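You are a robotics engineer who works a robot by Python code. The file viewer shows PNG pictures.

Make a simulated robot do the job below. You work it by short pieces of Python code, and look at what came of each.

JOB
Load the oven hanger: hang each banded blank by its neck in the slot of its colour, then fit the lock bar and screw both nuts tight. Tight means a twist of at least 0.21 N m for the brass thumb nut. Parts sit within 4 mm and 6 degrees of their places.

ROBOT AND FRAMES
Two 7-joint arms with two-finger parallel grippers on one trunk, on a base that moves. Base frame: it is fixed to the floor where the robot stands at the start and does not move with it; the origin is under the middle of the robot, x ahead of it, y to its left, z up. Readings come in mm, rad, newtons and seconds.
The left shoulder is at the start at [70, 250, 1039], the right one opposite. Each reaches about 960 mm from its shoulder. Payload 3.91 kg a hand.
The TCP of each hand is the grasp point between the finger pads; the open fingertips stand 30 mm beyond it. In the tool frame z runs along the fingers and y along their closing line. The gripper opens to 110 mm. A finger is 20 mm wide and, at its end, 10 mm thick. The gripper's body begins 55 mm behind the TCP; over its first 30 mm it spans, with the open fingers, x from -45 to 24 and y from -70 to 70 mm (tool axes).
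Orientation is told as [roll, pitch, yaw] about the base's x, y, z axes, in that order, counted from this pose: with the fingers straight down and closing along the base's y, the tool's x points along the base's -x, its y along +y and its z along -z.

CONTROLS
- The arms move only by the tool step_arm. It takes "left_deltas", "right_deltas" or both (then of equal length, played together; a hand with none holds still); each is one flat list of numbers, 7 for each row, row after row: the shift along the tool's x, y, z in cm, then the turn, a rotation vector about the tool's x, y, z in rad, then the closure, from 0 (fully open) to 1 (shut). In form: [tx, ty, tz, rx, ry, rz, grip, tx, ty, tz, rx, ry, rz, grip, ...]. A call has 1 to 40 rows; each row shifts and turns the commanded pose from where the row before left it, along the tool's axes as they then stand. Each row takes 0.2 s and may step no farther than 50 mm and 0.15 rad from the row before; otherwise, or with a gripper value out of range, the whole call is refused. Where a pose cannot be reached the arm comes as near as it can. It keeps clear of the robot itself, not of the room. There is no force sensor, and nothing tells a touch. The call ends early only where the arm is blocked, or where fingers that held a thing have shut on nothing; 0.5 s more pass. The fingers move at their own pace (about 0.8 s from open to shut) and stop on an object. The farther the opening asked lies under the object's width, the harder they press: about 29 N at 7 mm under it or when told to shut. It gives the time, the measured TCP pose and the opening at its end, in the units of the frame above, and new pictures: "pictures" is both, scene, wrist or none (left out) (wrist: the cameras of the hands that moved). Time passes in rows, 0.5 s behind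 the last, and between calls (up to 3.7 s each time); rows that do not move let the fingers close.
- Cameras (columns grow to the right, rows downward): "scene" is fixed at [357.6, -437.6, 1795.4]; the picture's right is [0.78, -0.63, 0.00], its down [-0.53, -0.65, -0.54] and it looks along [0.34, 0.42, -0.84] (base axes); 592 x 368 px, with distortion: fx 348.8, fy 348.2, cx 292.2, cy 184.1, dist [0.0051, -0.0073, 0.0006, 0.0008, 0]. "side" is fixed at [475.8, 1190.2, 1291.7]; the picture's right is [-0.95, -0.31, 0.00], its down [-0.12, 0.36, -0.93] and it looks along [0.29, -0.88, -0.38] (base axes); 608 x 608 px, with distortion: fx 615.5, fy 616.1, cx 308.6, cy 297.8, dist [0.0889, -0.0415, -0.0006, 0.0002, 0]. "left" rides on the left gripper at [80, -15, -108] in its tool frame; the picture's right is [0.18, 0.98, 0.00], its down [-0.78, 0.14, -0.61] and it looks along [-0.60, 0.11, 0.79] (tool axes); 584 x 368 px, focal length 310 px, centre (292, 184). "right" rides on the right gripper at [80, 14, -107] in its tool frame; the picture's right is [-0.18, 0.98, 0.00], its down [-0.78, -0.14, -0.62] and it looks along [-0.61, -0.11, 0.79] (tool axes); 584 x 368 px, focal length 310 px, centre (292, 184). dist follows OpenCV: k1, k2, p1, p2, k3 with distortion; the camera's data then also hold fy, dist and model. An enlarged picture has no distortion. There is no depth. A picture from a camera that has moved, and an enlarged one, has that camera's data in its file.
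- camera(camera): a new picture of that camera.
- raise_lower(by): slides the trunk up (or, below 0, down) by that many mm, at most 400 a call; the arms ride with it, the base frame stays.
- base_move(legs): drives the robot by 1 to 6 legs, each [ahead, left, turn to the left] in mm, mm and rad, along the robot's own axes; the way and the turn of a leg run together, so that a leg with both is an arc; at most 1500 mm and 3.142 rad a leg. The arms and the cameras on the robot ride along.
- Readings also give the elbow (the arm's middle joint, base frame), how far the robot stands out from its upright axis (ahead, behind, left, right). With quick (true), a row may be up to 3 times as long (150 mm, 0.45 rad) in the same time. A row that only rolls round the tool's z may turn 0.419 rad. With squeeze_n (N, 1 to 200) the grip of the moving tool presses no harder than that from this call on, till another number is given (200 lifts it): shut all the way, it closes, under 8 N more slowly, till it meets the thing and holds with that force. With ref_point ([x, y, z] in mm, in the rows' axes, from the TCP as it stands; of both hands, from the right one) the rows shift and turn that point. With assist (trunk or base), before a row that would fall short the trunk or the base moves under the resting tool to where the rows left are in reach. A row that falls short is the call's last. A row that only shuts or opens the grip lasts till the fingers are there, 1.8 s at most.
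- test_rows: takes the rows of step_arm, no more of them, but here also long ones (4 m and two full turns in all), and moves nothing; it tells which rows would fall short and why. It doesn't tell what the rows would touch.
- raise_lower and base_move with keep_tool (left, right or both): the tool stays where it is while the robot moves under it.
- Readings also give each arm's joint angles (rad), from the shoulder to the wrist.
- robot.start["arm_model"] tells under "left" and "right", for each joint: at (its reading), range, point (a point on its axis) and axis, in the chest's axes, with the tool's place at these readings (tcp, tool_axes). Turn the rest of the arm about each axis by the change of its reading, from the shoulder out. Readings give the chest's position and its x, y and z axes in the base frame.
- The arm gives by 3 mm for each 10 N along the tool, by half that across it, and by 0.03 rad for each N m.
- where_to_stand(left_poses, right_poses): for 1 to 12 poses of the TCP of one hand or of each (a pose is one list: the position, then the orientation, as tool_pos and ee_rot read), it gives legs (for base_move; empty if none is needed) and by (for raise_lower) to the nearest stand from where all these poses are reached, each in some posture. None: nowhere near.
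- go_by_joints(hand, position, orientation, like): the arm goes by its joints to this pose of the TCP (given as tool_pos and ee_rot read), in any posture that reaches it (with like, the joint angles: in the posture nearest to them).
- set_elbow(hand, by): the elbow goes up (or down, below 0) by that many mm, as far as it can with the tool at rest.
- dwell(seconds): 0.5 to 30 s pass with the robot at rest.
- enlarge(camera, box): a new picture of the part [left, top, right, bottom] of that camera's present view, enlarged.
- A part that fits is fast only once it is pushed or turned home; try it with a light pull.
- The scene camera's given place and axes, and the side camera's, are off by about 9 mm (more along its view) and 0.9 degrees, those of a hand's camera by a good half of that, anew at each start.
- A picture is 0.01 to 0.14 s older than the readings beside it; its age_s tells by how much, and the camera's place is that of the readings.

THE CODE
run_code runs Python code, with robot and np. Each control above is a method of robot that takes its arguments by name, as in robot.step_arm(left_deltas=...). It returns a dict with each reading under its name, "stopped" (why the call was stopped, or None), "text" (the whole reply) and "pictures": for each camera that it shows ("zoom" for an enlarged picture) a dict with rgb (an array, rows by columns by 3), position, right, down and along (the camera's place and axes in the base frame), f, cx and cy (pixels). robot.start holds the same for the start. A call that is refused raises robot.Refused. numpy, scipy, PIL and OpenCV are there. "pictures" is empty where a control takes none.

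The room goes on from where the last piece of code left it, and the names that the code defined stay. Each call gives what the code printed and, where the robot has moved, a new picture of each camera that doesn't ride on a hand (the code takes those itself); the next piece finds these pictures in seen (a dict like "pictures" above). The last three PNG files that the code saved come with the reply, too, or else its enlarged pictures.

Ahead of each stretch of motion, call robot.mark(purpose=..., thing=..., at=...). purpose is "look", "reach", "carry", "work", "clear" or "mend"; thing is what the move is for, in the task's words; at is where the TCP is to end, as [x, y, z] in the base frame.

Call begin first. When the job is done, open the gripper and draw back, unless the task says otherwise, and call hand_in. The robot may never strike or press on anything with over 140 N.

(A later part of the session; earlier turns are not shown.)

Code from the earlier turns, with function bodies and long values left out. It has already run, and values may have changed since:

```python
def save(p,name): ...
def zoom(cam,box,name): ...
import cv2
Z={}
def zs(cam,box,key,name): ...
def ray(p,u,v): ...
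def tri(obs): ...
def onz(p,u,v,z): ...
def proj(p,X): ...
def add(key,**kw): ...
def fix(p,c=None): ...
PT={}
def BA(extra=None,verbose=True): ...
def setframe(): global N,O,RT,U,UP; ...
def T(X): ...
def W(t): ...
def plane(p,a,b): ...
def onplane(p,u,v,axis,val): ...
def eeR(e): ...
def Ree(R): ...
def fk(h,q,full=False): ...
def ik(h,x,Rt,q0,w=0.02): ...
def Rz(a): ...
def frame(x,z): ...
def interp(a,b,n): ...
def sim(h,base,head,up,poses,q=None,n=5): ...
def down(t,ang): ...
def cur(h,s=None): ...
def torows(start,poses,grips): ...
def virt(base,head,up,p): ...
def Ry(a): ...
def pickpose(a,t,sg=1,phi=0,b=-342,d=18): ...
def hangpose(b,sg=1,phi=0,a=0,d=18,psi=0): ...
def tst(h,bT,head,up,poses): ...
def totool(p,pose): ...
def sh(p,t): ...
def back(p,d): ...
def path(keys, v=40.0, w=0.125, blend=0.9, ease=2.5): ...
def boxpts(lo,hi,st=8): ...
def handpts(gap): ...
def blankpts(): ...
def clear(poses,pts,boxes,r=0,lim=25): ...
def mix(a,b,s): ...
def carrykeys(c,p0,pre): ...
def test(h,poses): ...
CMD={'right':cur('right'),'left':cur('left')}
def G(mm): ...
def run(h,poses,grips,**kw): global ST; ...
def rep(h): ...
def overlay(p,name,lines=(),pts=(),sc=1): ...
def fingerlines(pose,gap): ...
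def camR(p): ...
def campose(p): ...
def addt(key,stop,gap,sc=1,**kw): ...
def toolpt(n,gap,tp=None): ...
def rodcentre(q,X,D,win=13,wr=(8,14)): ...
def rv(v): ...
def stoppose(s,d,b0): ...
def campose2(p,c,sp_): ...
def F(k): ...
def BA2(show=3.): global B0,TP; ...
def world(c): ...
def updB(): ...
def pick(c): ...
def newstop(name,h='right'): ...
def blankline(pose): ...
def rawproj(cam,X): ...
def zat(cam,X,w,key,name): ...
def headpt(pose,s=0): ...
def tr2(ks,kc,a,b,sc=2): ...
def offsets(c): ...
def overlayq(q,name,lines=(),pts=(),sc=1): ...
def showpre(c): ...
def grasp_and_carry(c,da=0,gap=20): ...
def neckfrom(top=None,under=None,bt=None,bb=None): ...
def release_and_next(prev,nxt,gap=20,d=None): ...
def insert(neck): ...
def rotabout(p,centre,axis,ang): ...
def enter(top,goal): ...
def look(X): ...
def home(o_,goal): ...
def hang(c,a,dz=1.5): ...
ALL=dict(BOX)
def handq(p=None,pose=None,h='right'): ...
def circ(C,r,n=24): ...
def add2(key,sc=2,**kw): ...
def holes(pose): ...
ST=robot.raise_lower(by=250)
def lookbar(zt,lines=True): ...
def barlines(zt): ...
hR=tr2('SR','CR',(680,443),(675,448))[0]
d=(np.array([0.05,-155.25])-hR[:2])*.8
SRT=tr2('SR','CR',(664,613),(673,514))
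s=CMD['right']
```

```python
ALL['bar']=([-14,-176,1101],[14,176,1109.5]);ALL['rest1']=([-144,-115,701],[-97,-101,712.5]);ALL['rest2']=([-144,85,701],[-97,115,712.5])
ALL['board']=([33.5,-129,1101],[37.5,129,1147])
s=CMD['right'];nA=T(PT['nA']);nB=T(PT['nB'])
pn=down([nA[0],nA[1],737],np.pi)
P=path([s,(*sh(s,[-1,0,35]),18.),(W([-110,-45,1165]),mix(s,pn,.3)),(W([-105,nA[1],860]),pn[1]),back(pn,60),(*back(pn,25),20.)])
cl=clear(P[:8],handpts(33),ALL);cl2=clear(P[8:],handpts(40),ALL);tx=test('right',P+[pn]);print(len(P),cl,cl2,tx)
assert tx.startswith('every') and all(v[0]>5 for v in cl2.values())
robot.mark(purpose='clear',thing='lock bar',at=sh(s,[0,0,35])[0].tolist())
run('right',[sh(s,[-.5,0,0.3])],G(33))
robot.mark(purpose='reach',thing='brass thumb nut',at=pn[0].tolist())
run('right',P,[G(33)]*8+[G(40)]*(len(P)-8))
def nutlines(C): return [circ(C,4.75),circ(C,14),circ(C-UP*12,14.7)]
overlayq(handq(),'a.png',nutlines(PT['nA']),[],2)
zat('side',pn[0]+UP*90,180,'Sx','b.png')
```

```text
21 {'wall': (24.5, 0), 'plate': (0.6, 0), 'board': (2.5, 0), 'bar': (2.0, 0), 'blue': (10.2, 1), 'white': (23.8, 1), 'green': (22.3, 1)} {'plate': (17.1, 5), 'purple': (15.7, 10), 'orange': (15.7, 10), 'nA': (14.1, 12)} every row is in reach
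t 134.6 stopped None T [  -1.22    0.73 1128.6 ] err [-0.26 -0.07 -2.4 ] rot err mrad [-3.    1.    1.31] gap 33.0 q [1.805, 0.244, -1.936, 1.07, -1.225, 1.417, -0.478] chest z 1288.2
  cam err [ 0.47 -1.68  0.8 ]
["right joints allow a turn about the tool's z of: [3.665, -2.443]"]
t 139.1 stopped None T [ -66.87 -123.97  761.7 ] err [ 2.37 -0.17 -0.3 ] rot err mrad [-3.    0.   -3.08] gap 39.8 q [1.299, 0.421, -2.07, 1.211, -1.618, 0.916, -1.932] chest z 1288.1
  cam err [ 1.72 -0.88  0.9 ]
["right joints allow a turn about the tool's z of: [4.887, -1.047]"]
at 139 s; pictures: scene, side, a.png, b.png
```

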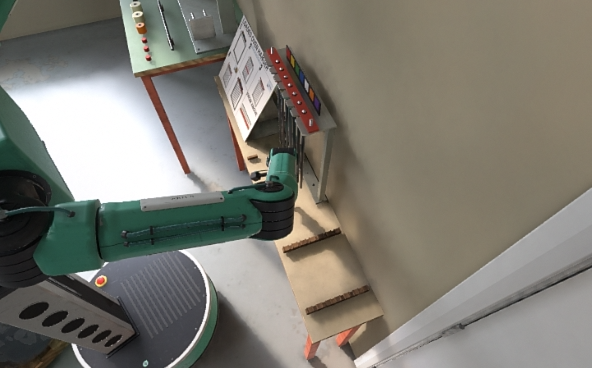

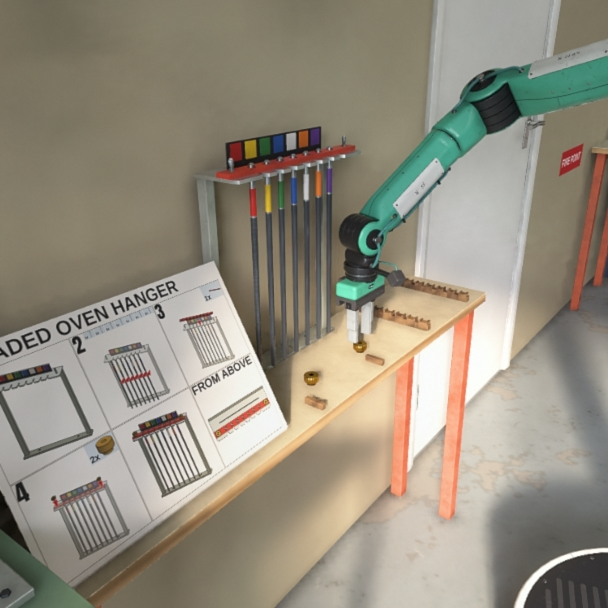

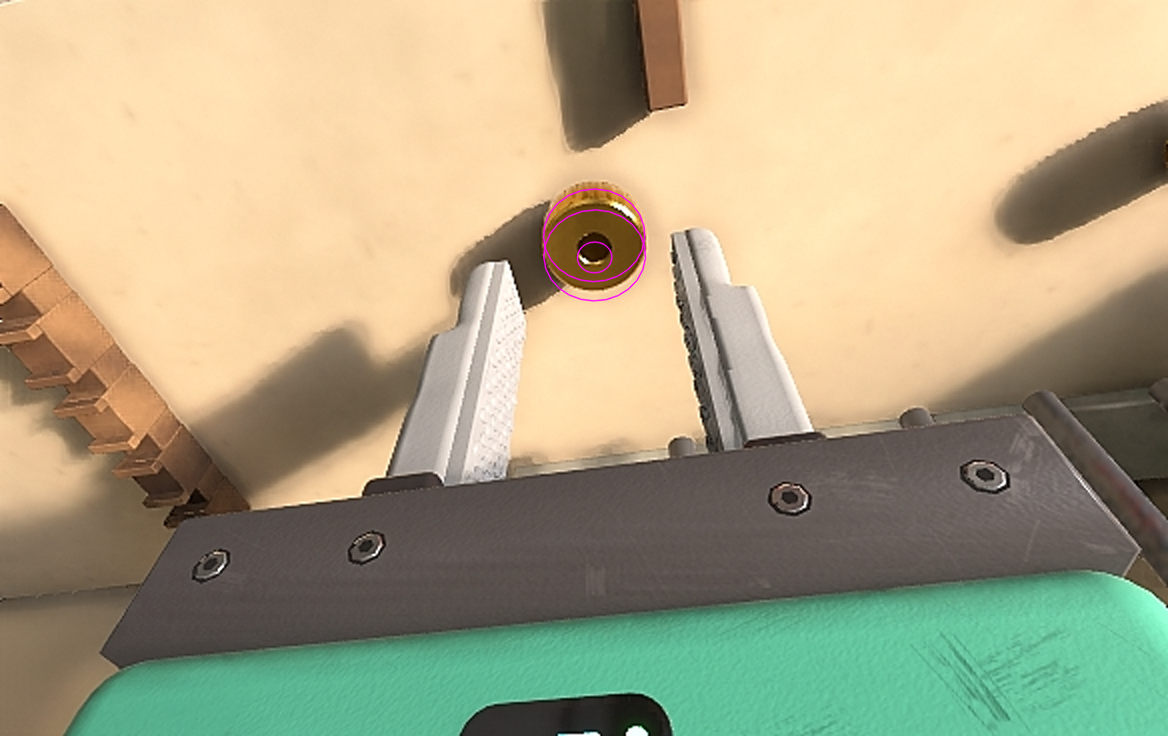

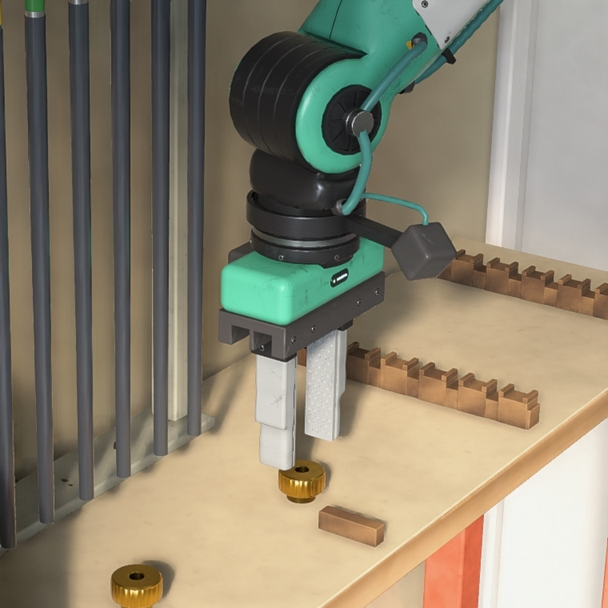

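```python
m=T(onz(handq(),594/2,248/2,719.4));print(m-nA)
CMD['right']=sh(CMD['right'],[nA[0]-m[0],nA[1]-m[1],0])
P=path([CMD['right'],(*back(pn,16),12.),(*pn,12.)],ease=1.2)
run('right',P+[pn,pn],[G(40)]*(len(P)+1)+[1.])
assert 26<ST['right_finger_gap']<31
SRp=np.array([0.1,-155.35]);SLp=np.array([0.1,155.5])
for th in (222,226,230,234): print(th,test('right',[down([-105,-140,900],np.radians(190)),down([*SRp,1175],np.radians(210)),down([*SRp,1160],np.radians(th)),down([*SRp,1143],np.radians(th)),down([*SRp,1143],np.radians(150)),down([*SRp,1143],np.radians(72))]))
overlayq(handq(),'a.png',nutlines(PT['nA']),[],2)
```

```text
[-2.58  0.56 -0.04]
t 140.7 stopped None T [ -69.27 -123.73  736.1 ] err [-0.04  0.06 -0.9 ] rot err mrad [-3.    1.   -3.08] gap 26.6 q [1.253, 0.393, -2.068, 1.148, -1.618, 0.892, -1.957] chest z 1288.1
  cam err [-0.02 -0.74 -0.5 ]
["right joints allow a turn about the tool's z of: [4.887, -1.047]"]
222 every row is in reach
226 every row is in reach
230 every row is in reach
234 every row is in reach
at 141 s; pictures: scene, side, a.png
```

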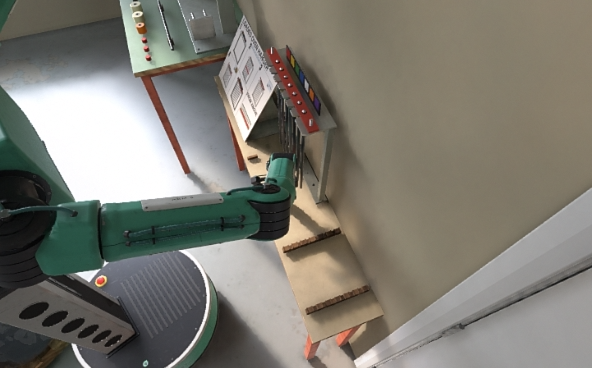

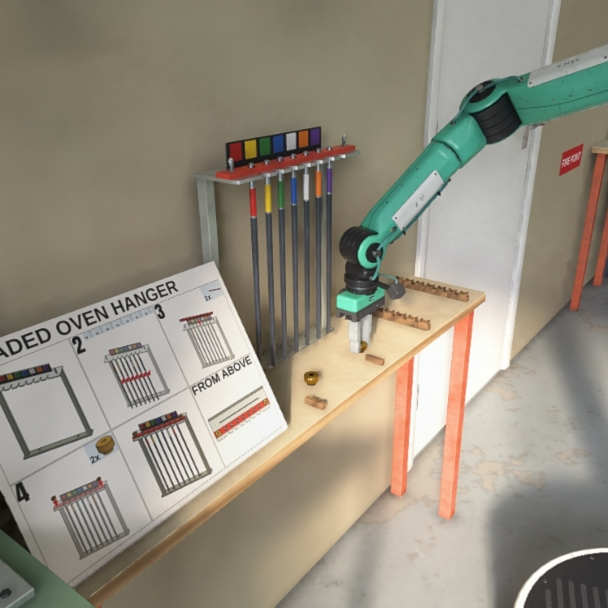

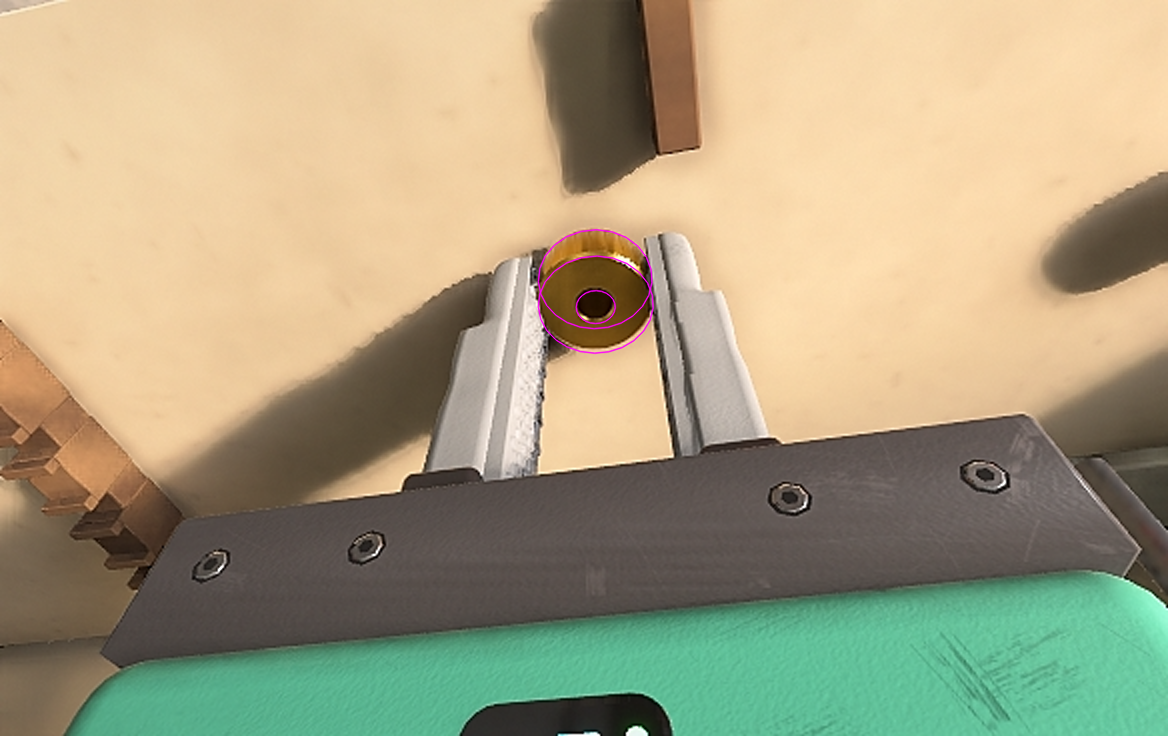

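```python
TH0=np.radians(230);TH1=np.radians(72)
pa=down([*SRp,1192],TH0)
P=path([pn,(*sh(pn,[-2,0,25]),20.),down([-105,-128,830],np.radians(183)),down([-105,-145,1120],np.radians(208)),down([-65,-152,1195],np.radians(220)),(*down([-4,SRp[1],1202],TH0),30.),(*pa,15.)])
NUTP=boxpts(np.array([-15.,-15,17.6]),np.array([15.,15,35.6]),5)
cl=clear(P,handpts(27),{k:v for k,v in ALL.items() if k!='nA'});cl2=clear(P[3:],NUTP,ALL);tx=test('right',P);print(len(P),cl,cl2,tx)
assert tx.startswith('every') and all(v[0]>5 for v in list(cl.values())+list(cl2.values()))
robot.mark(purpose='carry',thing='brass thumb nut',at=W([*SRp,1163]).tolist())
run('right',P,1.)
def studlines(p): return [circ(W([*p,1129.3]),3.1),circ(W([*p,1109.5]),4.75)]
zs('right',[232,50,362,180],'Rz','a.png');overlayq(handq(Z['Rz']),'a.png',studlines(SRp)+nutlines(CMD['right'][0]-UP*17.6)[:1],[],2)
zat('side',W([*SRp,1150]),60,'Sx','b.png');overlay(Z['Sx'],'b.png',[[W([*SRp,1100]),W([*SRp,1200])]],[],2)
```

```text
18 {'table': (8.1, 0), 'purple': (15.9, 0), 'orange': (15.9, 0), 'rest1': (17.6, 0), 'plate': (17.9, 6), 'wall': (12.3, 17)} {} every row is in reach
t 145.2 stopped None T [  -2.05 -153.67 1191.7 ] err [-2.15  1.68 -0.3 ] rot err mrad [-2.45 -4.47 -1.75] gap 26.6 q [1.909, 0.614, -1.871, 1.386, -1.292, 1.524, -2.953] chest z 1287.9
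  cam err [-1.96  0.93 -1.2 ]
["right joints allow a turn about the tool's z of: [6.109, 0.0]"]
at 145 s; pictures: scene, side, a.png, b.png
```

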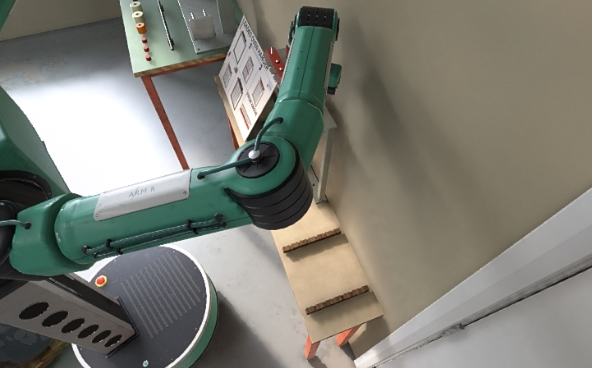

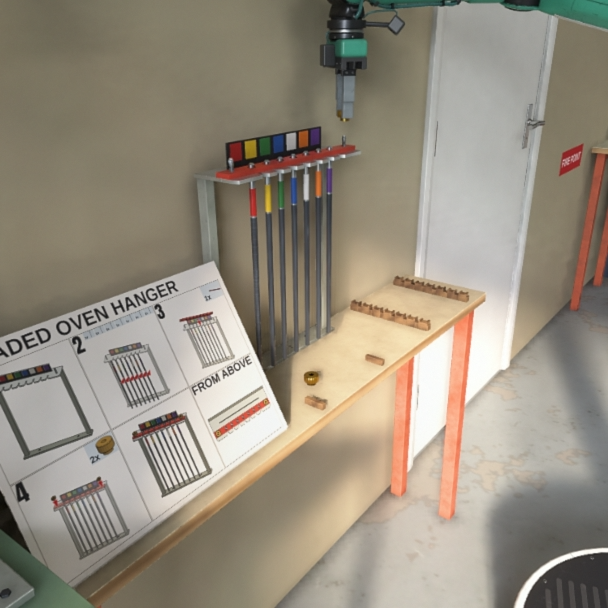

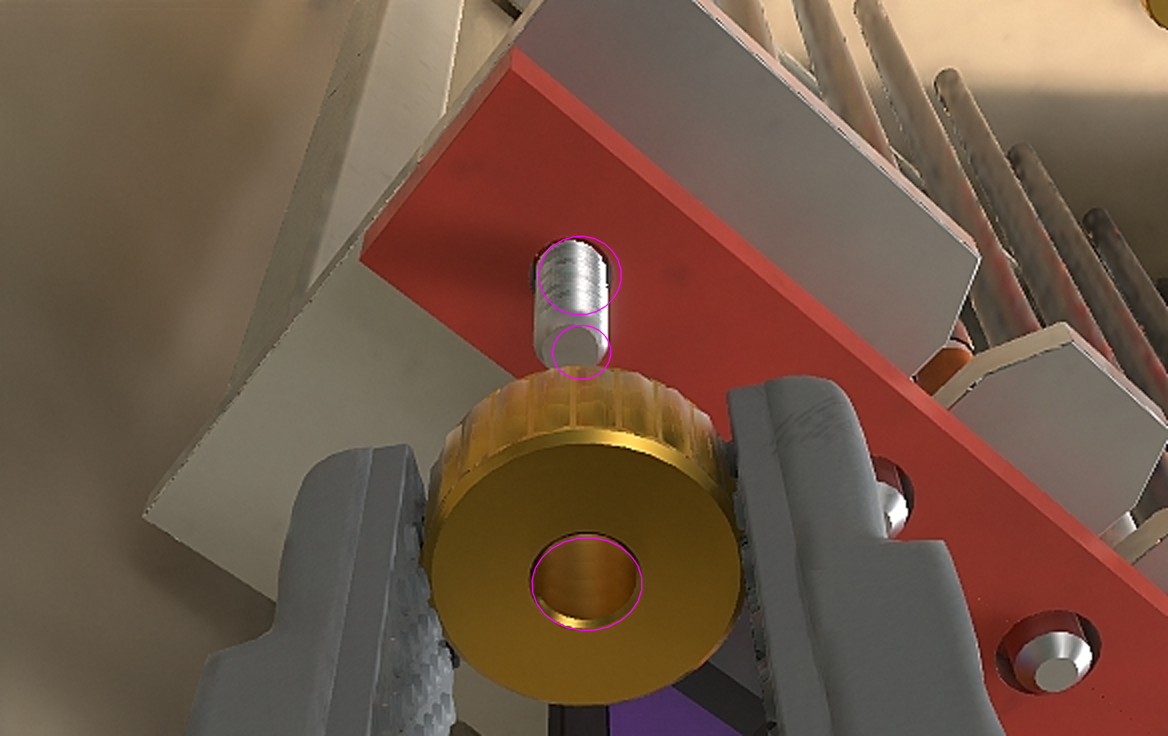

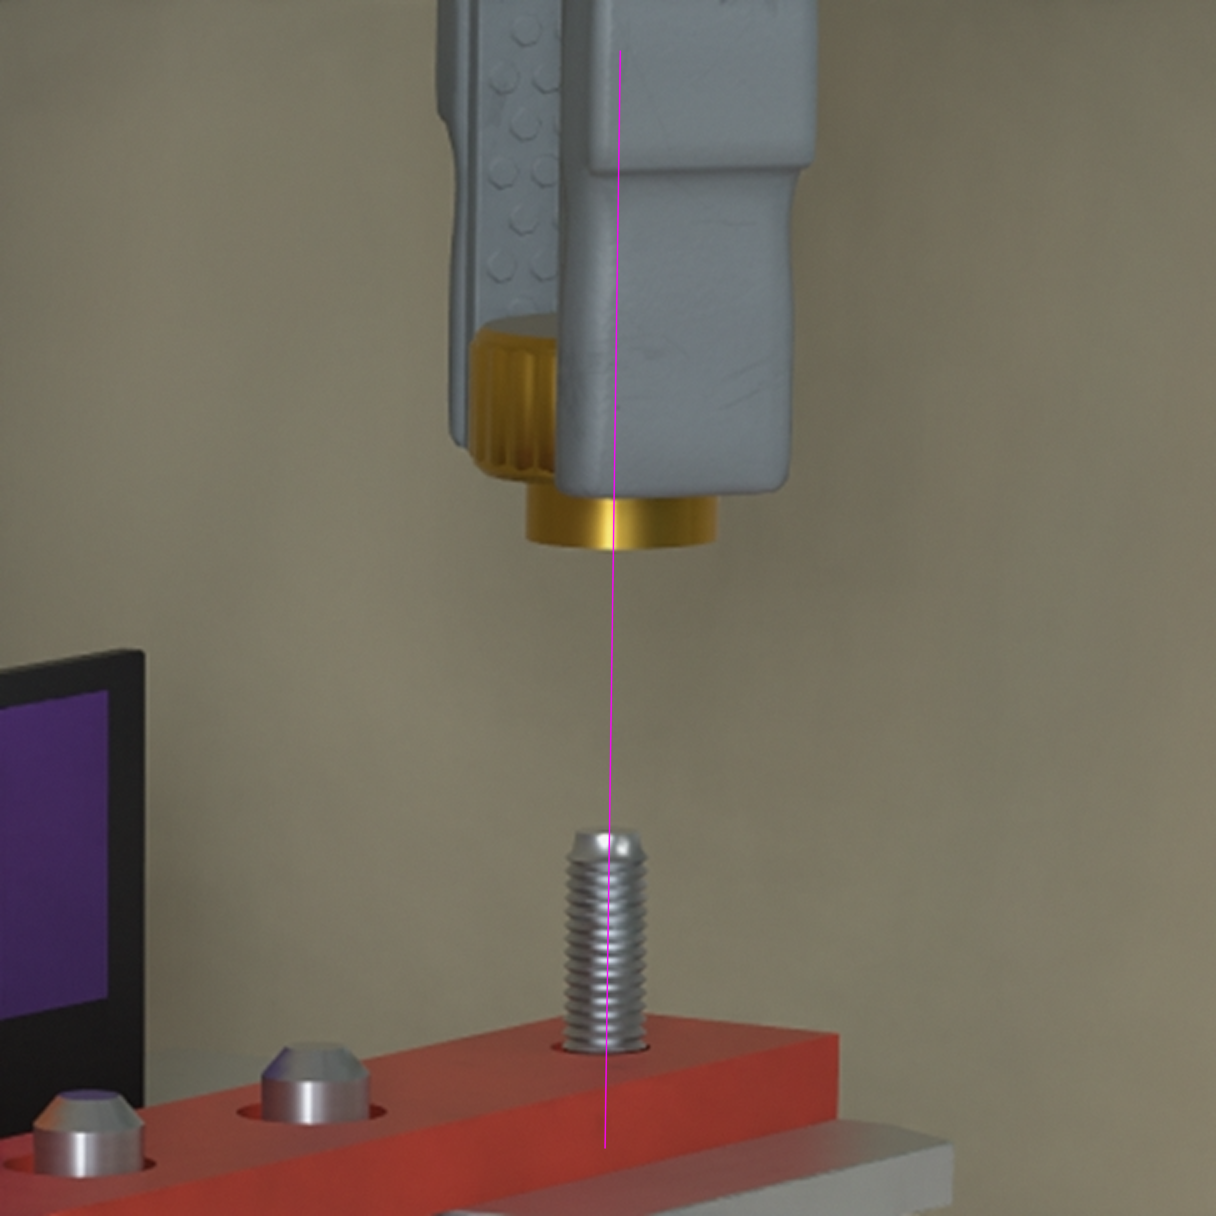

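```python
q=handq(Z['Rz']);st=T(onz(q,572/2,352/2,1129.3));print('stud',st)
REF={n:T(onz(q,u/2,v/2,z))-[st[0]-SRp[0],st[1]-SRp[1],0] for n,(u,v,z) in dict(c1=(510,64,1109.5),c2=(361,259,1109.5),head=(1056,675,1115.2),pl=(145,517,1101.5),pc=(978,259,1101.5)).items()};print(REF)
CMD['right']=sh(CMD['right'],[-1.2,0.12,0.3])
TH0=np.radians(228)
pa=down([*SRp,1129.3+35.6+2],TH0)
run('right',path([CMD['right'],(*pa,8.)],ease=1.5),1.)
def looknut(p,refs):
    zs('right',[222,55,382,185],'Rz','a.png');overlayq(handq(Z['Rz']),'a.png',nutlines(CMD['right'][0]-UP*17.6)[:1],[W(v) for v in refs.values()],2)
    zat('side',W([*p,1130]),40,'Sx','b.png');overlay(Z['Sx'],'b.png',[[W([*p,1100]),W([*p,1200])]],[W([*p,z]) for z in (1110,1120,1130,1140)],1)
looknut(SRp,REF)
```

```text
stud [   0.73 -156.04 1129.3 ]
{'c1': array([ -13.95, -175.52, 1109.5 ]), 'c2': array([  13.85, -175.14, 1109.5 ]), 'head': array([  -0.01,  -72.64, 1115.2 ]), 'pl': array([  64.09, -175.02, 1101.5 ]), 'pc': array([ -29.72, -117.05, 1101.5 ])}
t 146.7 stopped None T [  -0.89 -156.44 1166.6 ] err [-0.99 -1.09 -0.3 ] rot err mrad [ 0.74 -0.67 -0.84] gap 26.6 q [1.874, 0.625, -1.878, 1.398, -1.311, 1.487, -2.918] chest z 1287.9
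  cam err [-1.08 -2.   -0.  ]
["right joints allow a turn about the tool's z of: [6.109, 0.0]"]
at 147 s; pictures: scene, side, a.png, b.png
```

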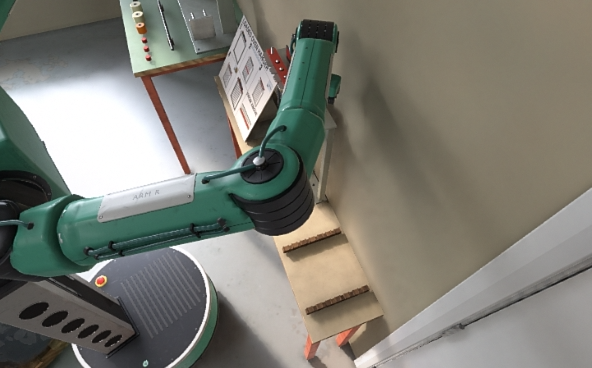

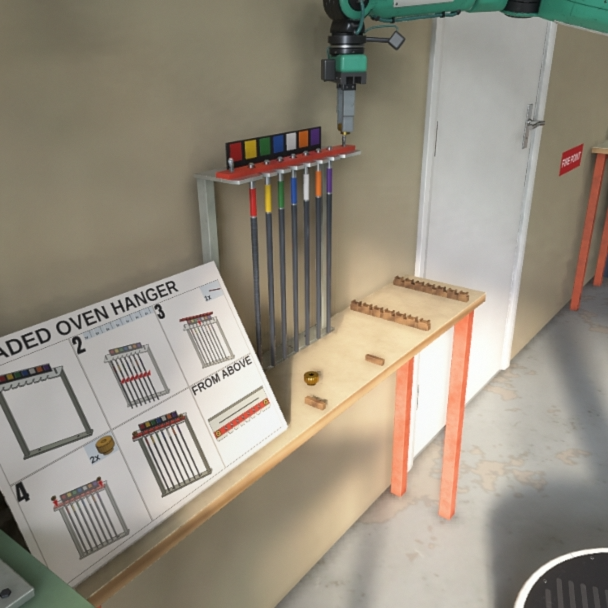

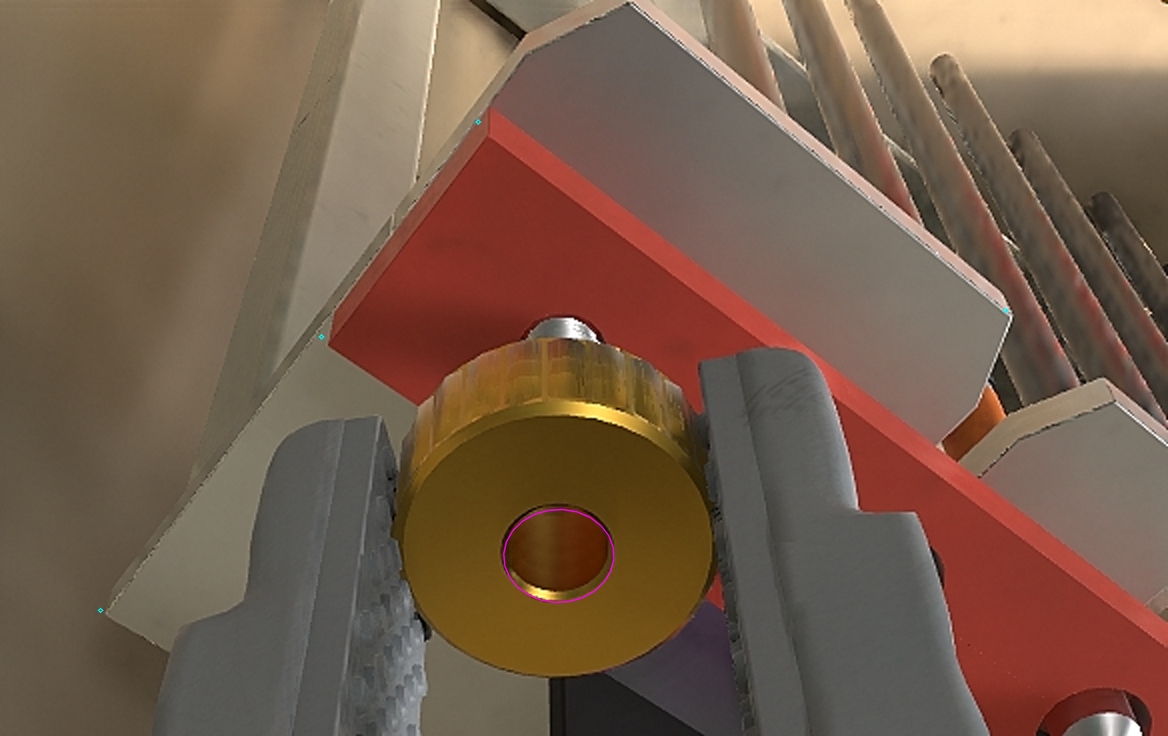

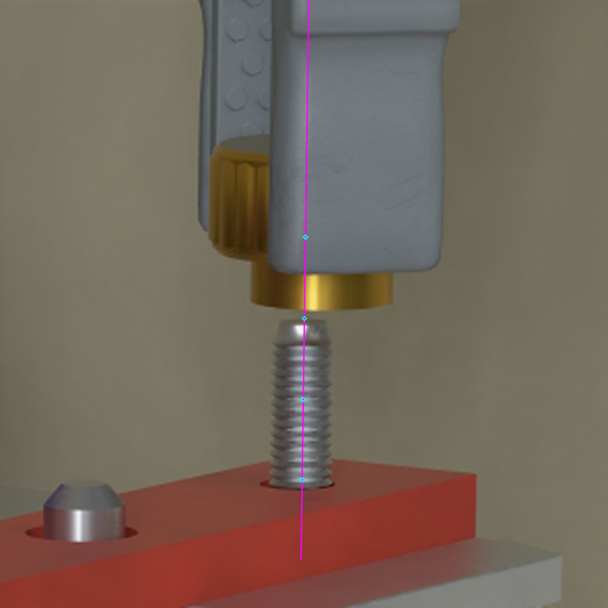

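```python
CMD['right']=sh(CMD['right'],[-0.85,-2.3,0.5])
pa=down([*SRp,1129.3+35.6+1.2],TH0)
run('right',[pa],1.)
looknut(SRp,REF);print(ST['chest position'],ST['chest axes'])
```

```text
t 147.1 stopped None T [  -0.4  -153.85 1166.5 ] err [-0.5  1.5  0.4] rot err mrad [-2.08 -0.82 -0.84] gap 26.6 q [1.873, 0.618, -1.878, 1.393, -1.311, 1.487, -2.916] chest z 1287.9
  cam err [-1.43  1.47  0.5 ]
["right joints allow a turn about the tool's z of: [6.109, 0.0]"]
[107.3, 246.4, 1287.9] [[1.0, 0.0056, -0.0047], [-0.0056, 1.0, 0.0], [0.0047, 0.0, 1.0]]
at 147 s; pictures: scene, side, a.png, b.png
```

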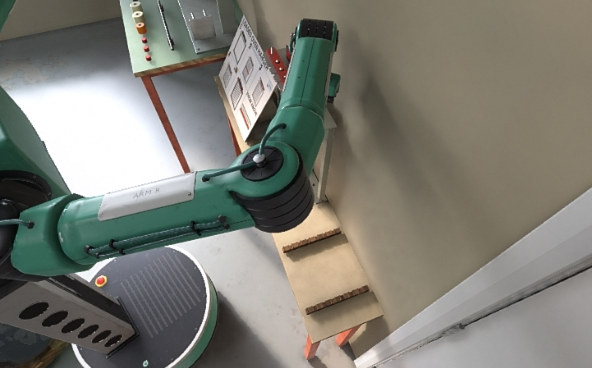

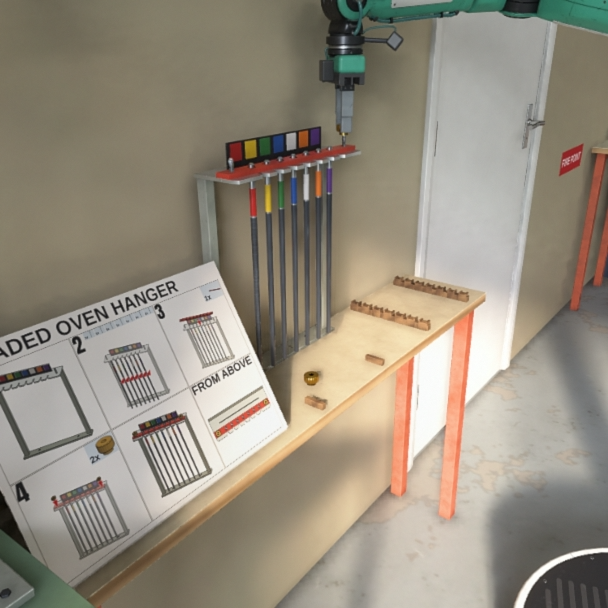

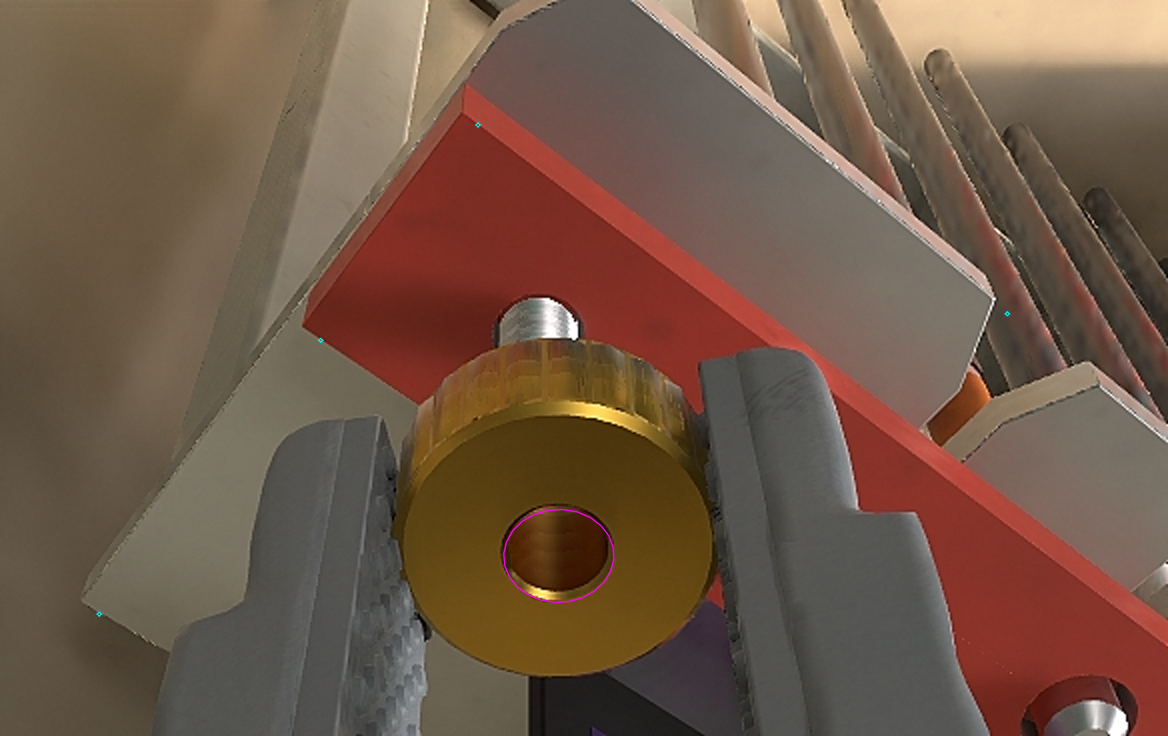

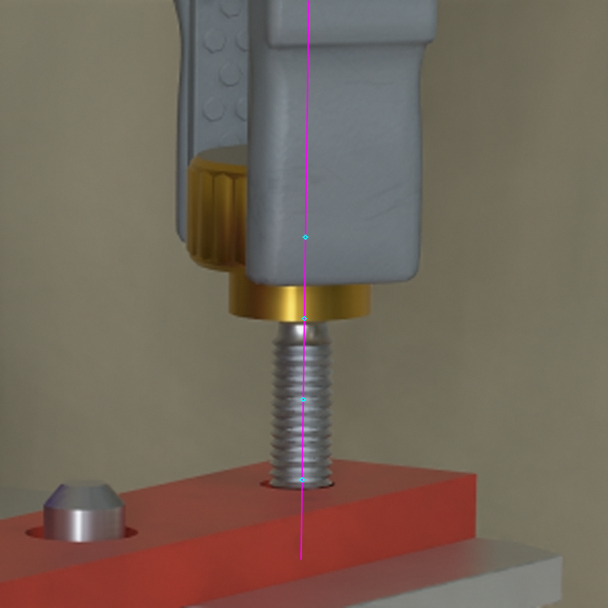

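```python
looknut(SRp,REF)
r=robot.camera(camera='right');print(r['text'])
```

```text
taken
at 147 s; pictures: a.png, b.png
```

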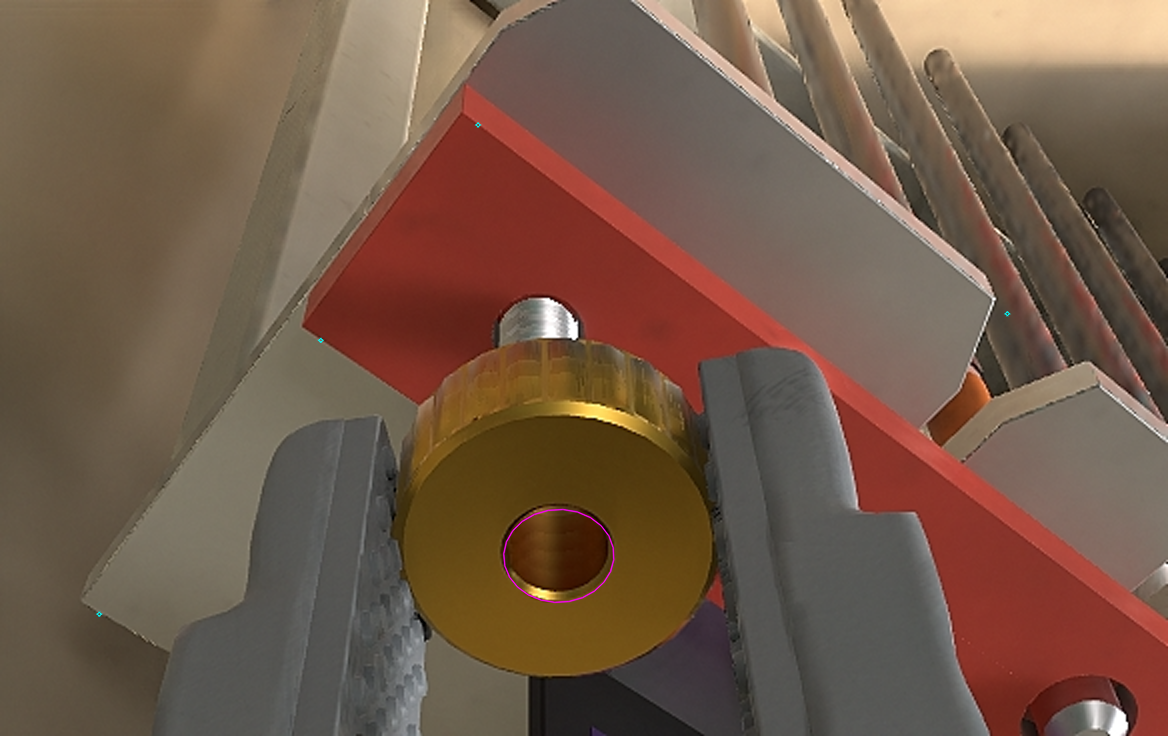

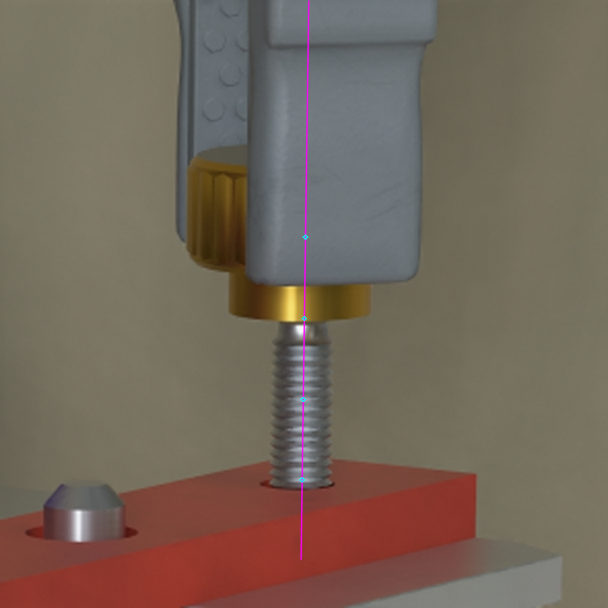

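```python
CMD['right']=sh(CMD['right'],[-0.35,1.05,0.1])
run('right',[down([*SRp,1129.3+35.6+z],TH0) for z in (1.0,0.5,-1,-2.5)],1.)
looknut(SRp,REF);print(ST['chest position'],ST['chest axes'])
```

```text
t 148.2 stopped None T [   0.33 -153.81 1159.3 ] err [ 0.23  1.54 -3.1 ] rot err mrad [-0.6  -2.16 -0.84] gap 26.6 q [1.866, 0.62, -1.878, 1.395, -1.316, 1.482, -2.918] chest z 1287.9
  cam err [-0.75 -0.51  0.1 ]
["right joints allow a turn about the tool's z of: [6.109, 0.0]"]
[107.3, 246.3, 1287.9] [[1.0, 0.0056, -0.0047], [-0.0056, 1.0, 0.0001], [0.0047, -0.0001, 1.0]]
at 148 s; pictures: scene, side, a.png, b.png
```

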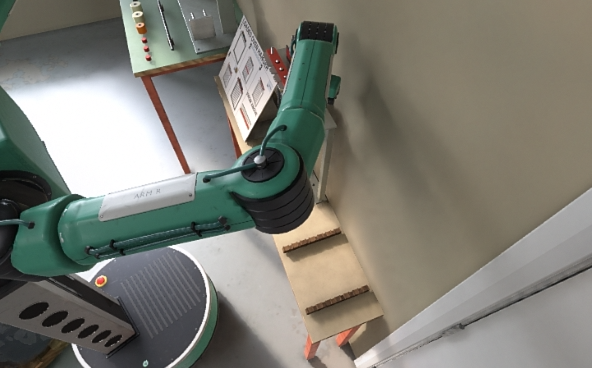

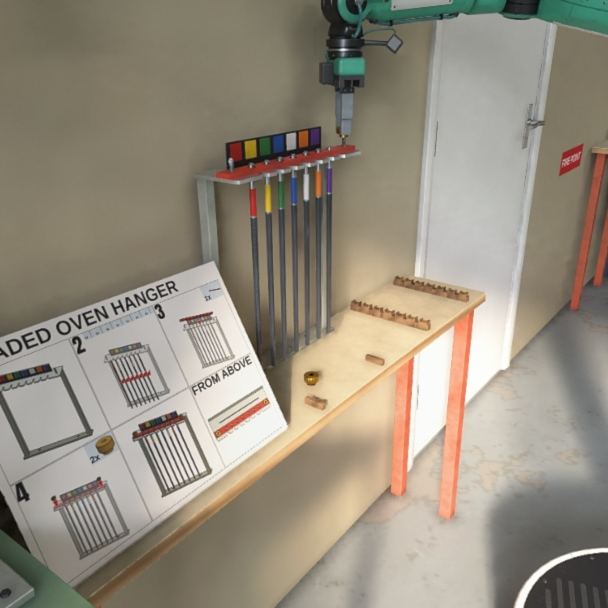

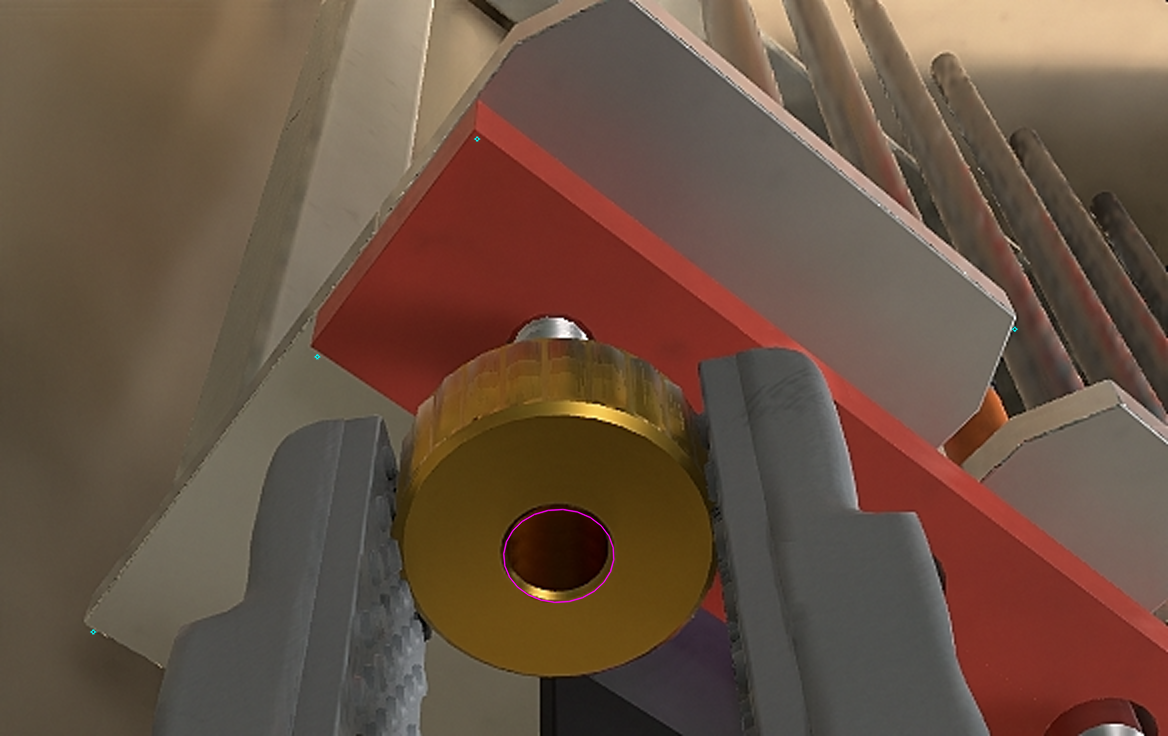

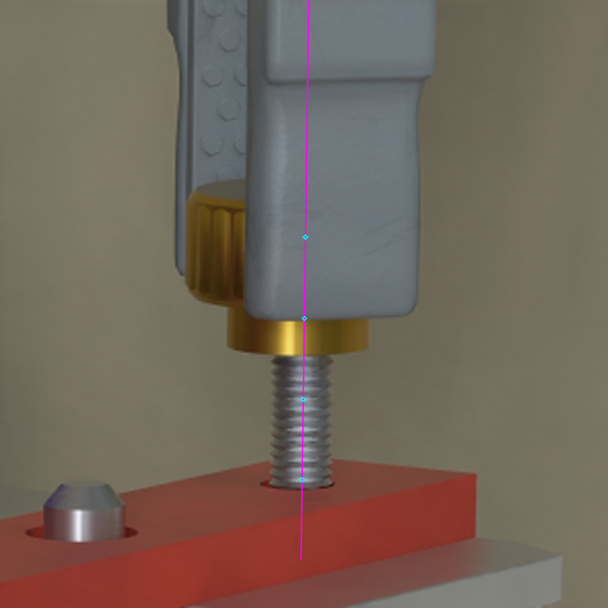

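```python
CMD['right']=sh(CMD['right'],[0.4,0.35,-0.4])
robot.mark(purpose='work',thing='brass thumb nut',at=W([*SRp,1145]).tolist())
run('right',[down([*SRp,1129.3+35.6+z],TH0) for z in (-4,-5.2)],1.)
looknut(SRp,REF)
```

```text
t 148.9 stopped None T [   1.25 -154.34 1158.9 ] err [ 1.15  1.01 -0.8 ] rot err mrad [-0.6  -2.16 -0.84] gap 26.6 q [1.862, 0.621, -1.88, 1.395, -1.318, 1.478, -2.918] chest z 1287.8
  cam err [-1.17  0.4   0.2 ]
["right joints allow a turn about the tool's z of: [6.109, 0.0]"]
at 149 s; pictures: scene, side, a.png, b.png
```

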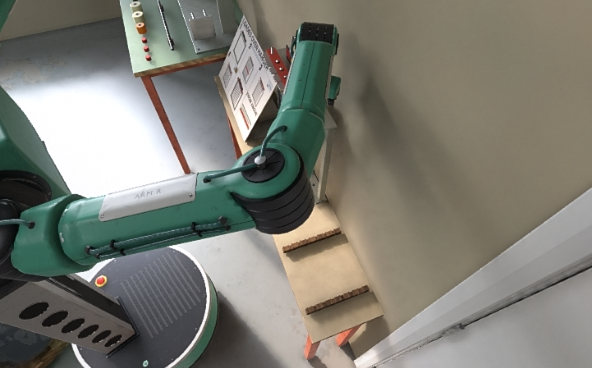

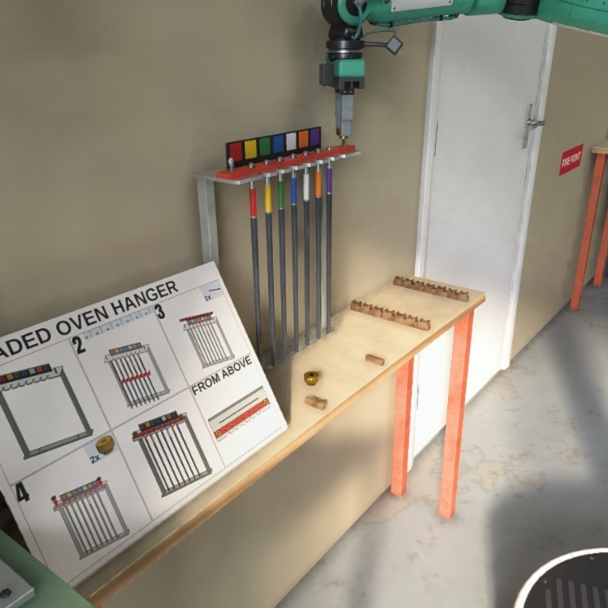

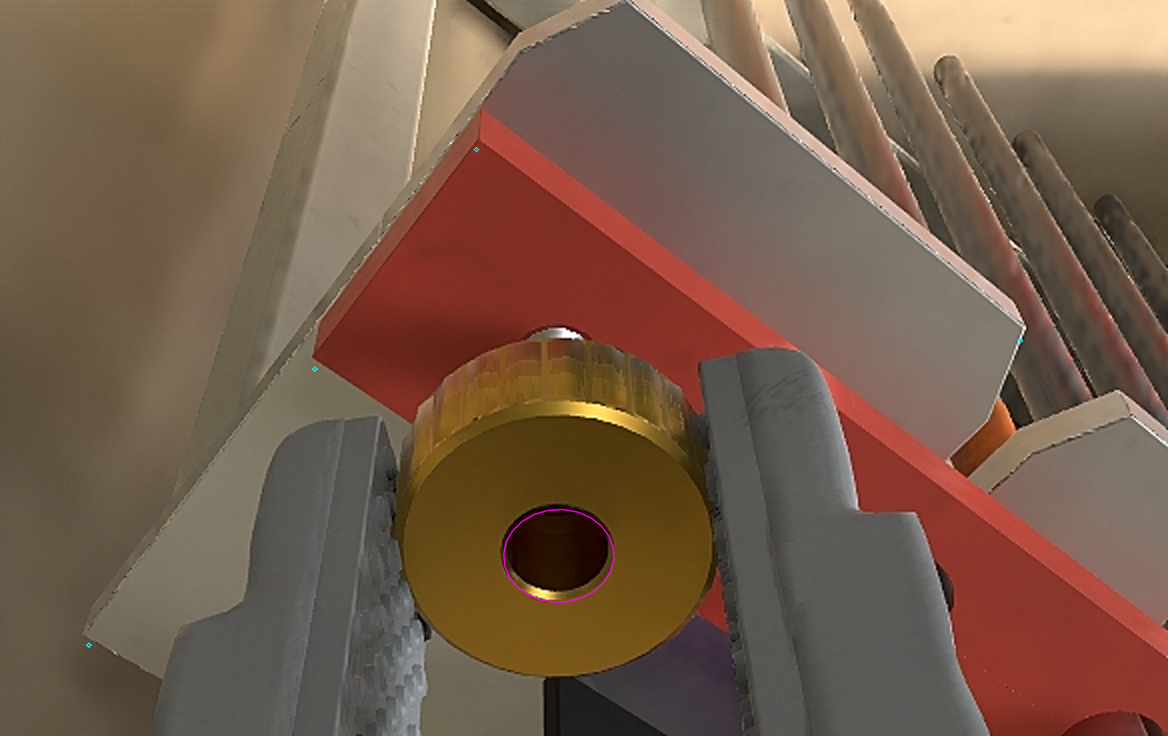

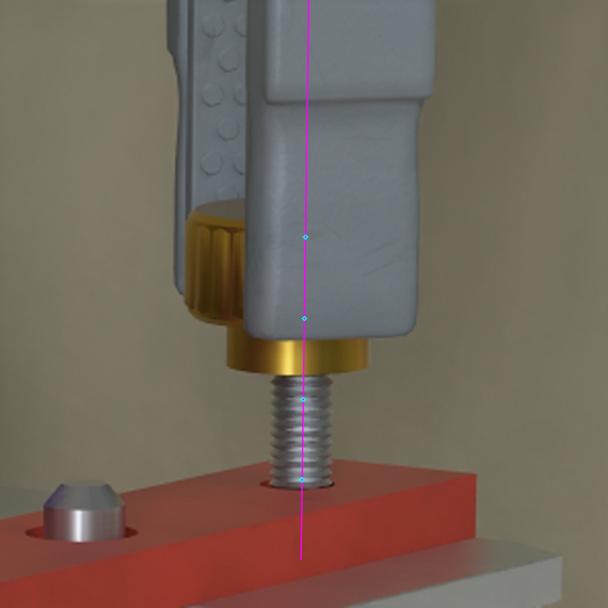

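```python
def nutz(p,name='b.png'):
    zat('side',W([*p,1130]),40 if p[1]<0 else 50,'Sx',name);q=F('Sx')
    hsv=cv2.cvtColor(np.ascontiguousarray(q['rgb']).astype(np.uint8),cv2.COLOR_RGB2HSV)
    m=(hsv[...,0]>=14)&(hsv[...,0]<=32)&(hsv[...,1]>140)
    m=cv2.morphologyEx(m.astype(np.uint8),cv2.MORPH_OPEN,np.ones((3,3),np.uint8))>0
    u=int(proj(q,W([*p,1120]))[0])
    rows=[np.where(m[:,j])[0].max() for j in list(range(u-45,u-35))+list(range(u+35,u+45)) if m[:,j].any()]
    v=np.median(rows)+1
    o,d=ray(q,u,v);dist=np.linalg.norm((W([*p,0])-o)[:2])-7.5
    z=o[2]+d[2]*dist/np.linalg.norm(d[:2])
    cols=np.where(m[int(v)-16])[0];uc=(cols.min()+cols.max()+1)/2
    k=q['f']/((W([*p,z])-o)@q['along'])
    return round(float(z),2),round(float((uc-proj(q,W([*p,z]))[0])/k),2),round(float((cols.max()-cols.min()+1)/k),1)
z0=nutz(SRp);print(z0)
CMD['right']=sh(CMD['right'],[0.4,0.3,0])
for i in range(4):
    run('right',[down([*SRp,CMD['right'][0][2]-3],TH0)],1.)
    z1=nutz(SRp);print(z1,'cmd bottom',CMD['right'][0][2]-35.6)
    if z0[0]-z1[0]<1.8: break
    z0=z1
looknut(SRp,REF)
```

```text
(1124.24, -0.79, 17.5)
t 149.4 stopped None T [  -0.61 -155.4  1155.4 ] err [-0.71 -0.05 -1.3 ] rot err mrad [-0.6  -2.16 -0.84] gap 26.6 q [1.859, 0.623, -1.881, 1.4, -1.321, 1.473, -2.915] chest z 1287.9
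  cam err [-0.5  -0.01 -0.4 ]
["right joints allow a turn about the tool's z of: [6.109, 0.0]"]
(1121.03, 0.02, 17.5) cmd bottom 1121.1
t 149.9 stopped None T [  -0.8  -155.78 1151.4 ] err [-0.9  -0.43 -2.3 ] rot err mrad [ 0.74 -0.67 -0.84] gap 26.6 q [1.854, 0.623, -1.881, 1.401, -1.325, 1.468, -2.915] chest z 1287.8
  cam err [-1.   -0.71 -0.5 ]
["right joints allow a turn about the tool's z of: [6.109, 0.0]"]
(1117.46, 0.19, 17.5) cmd bottom 1118.1
t 150.4 stopped None T [  -0.2  -155.68 1149.1 ] err [-0.3  -0.33 -1.6 ] rot err mrad [-0.6  -2.16 -0.84] gap 26.6 q [1.85, 0.623, -1.881, 1.401, -1.328, 1.464, -2.913] chest z 1287.9
  cam err [-0.33 -1.43 -0.7 ]
["right joints allow a turn about the tool's z of: [6.109, 0.0]"]
(1114.49, -0.21, 17.4) cmd bottom 1115.1
t 150.8 stopped None T [  -0.2  -155.68 1149.1 ] err [-0.3  -0.33  1.4 ] rot err mrad [ 0.15 -2.82 -0.84] gap 26.6 q [1.848, 0.623, -1.881, 1.401, -1.328, 1.463, -2.913] chest z 1288.0
  cam err [-0.61 -1.52  2.1 ]
["right joints allow a turn about the tool's z of: [6.109, 0.0]"]
(1114.37, -0.21, 17.4) cmd bottom 1112.1
at 151 s; pictures: scene, side, a.png, b.png
```

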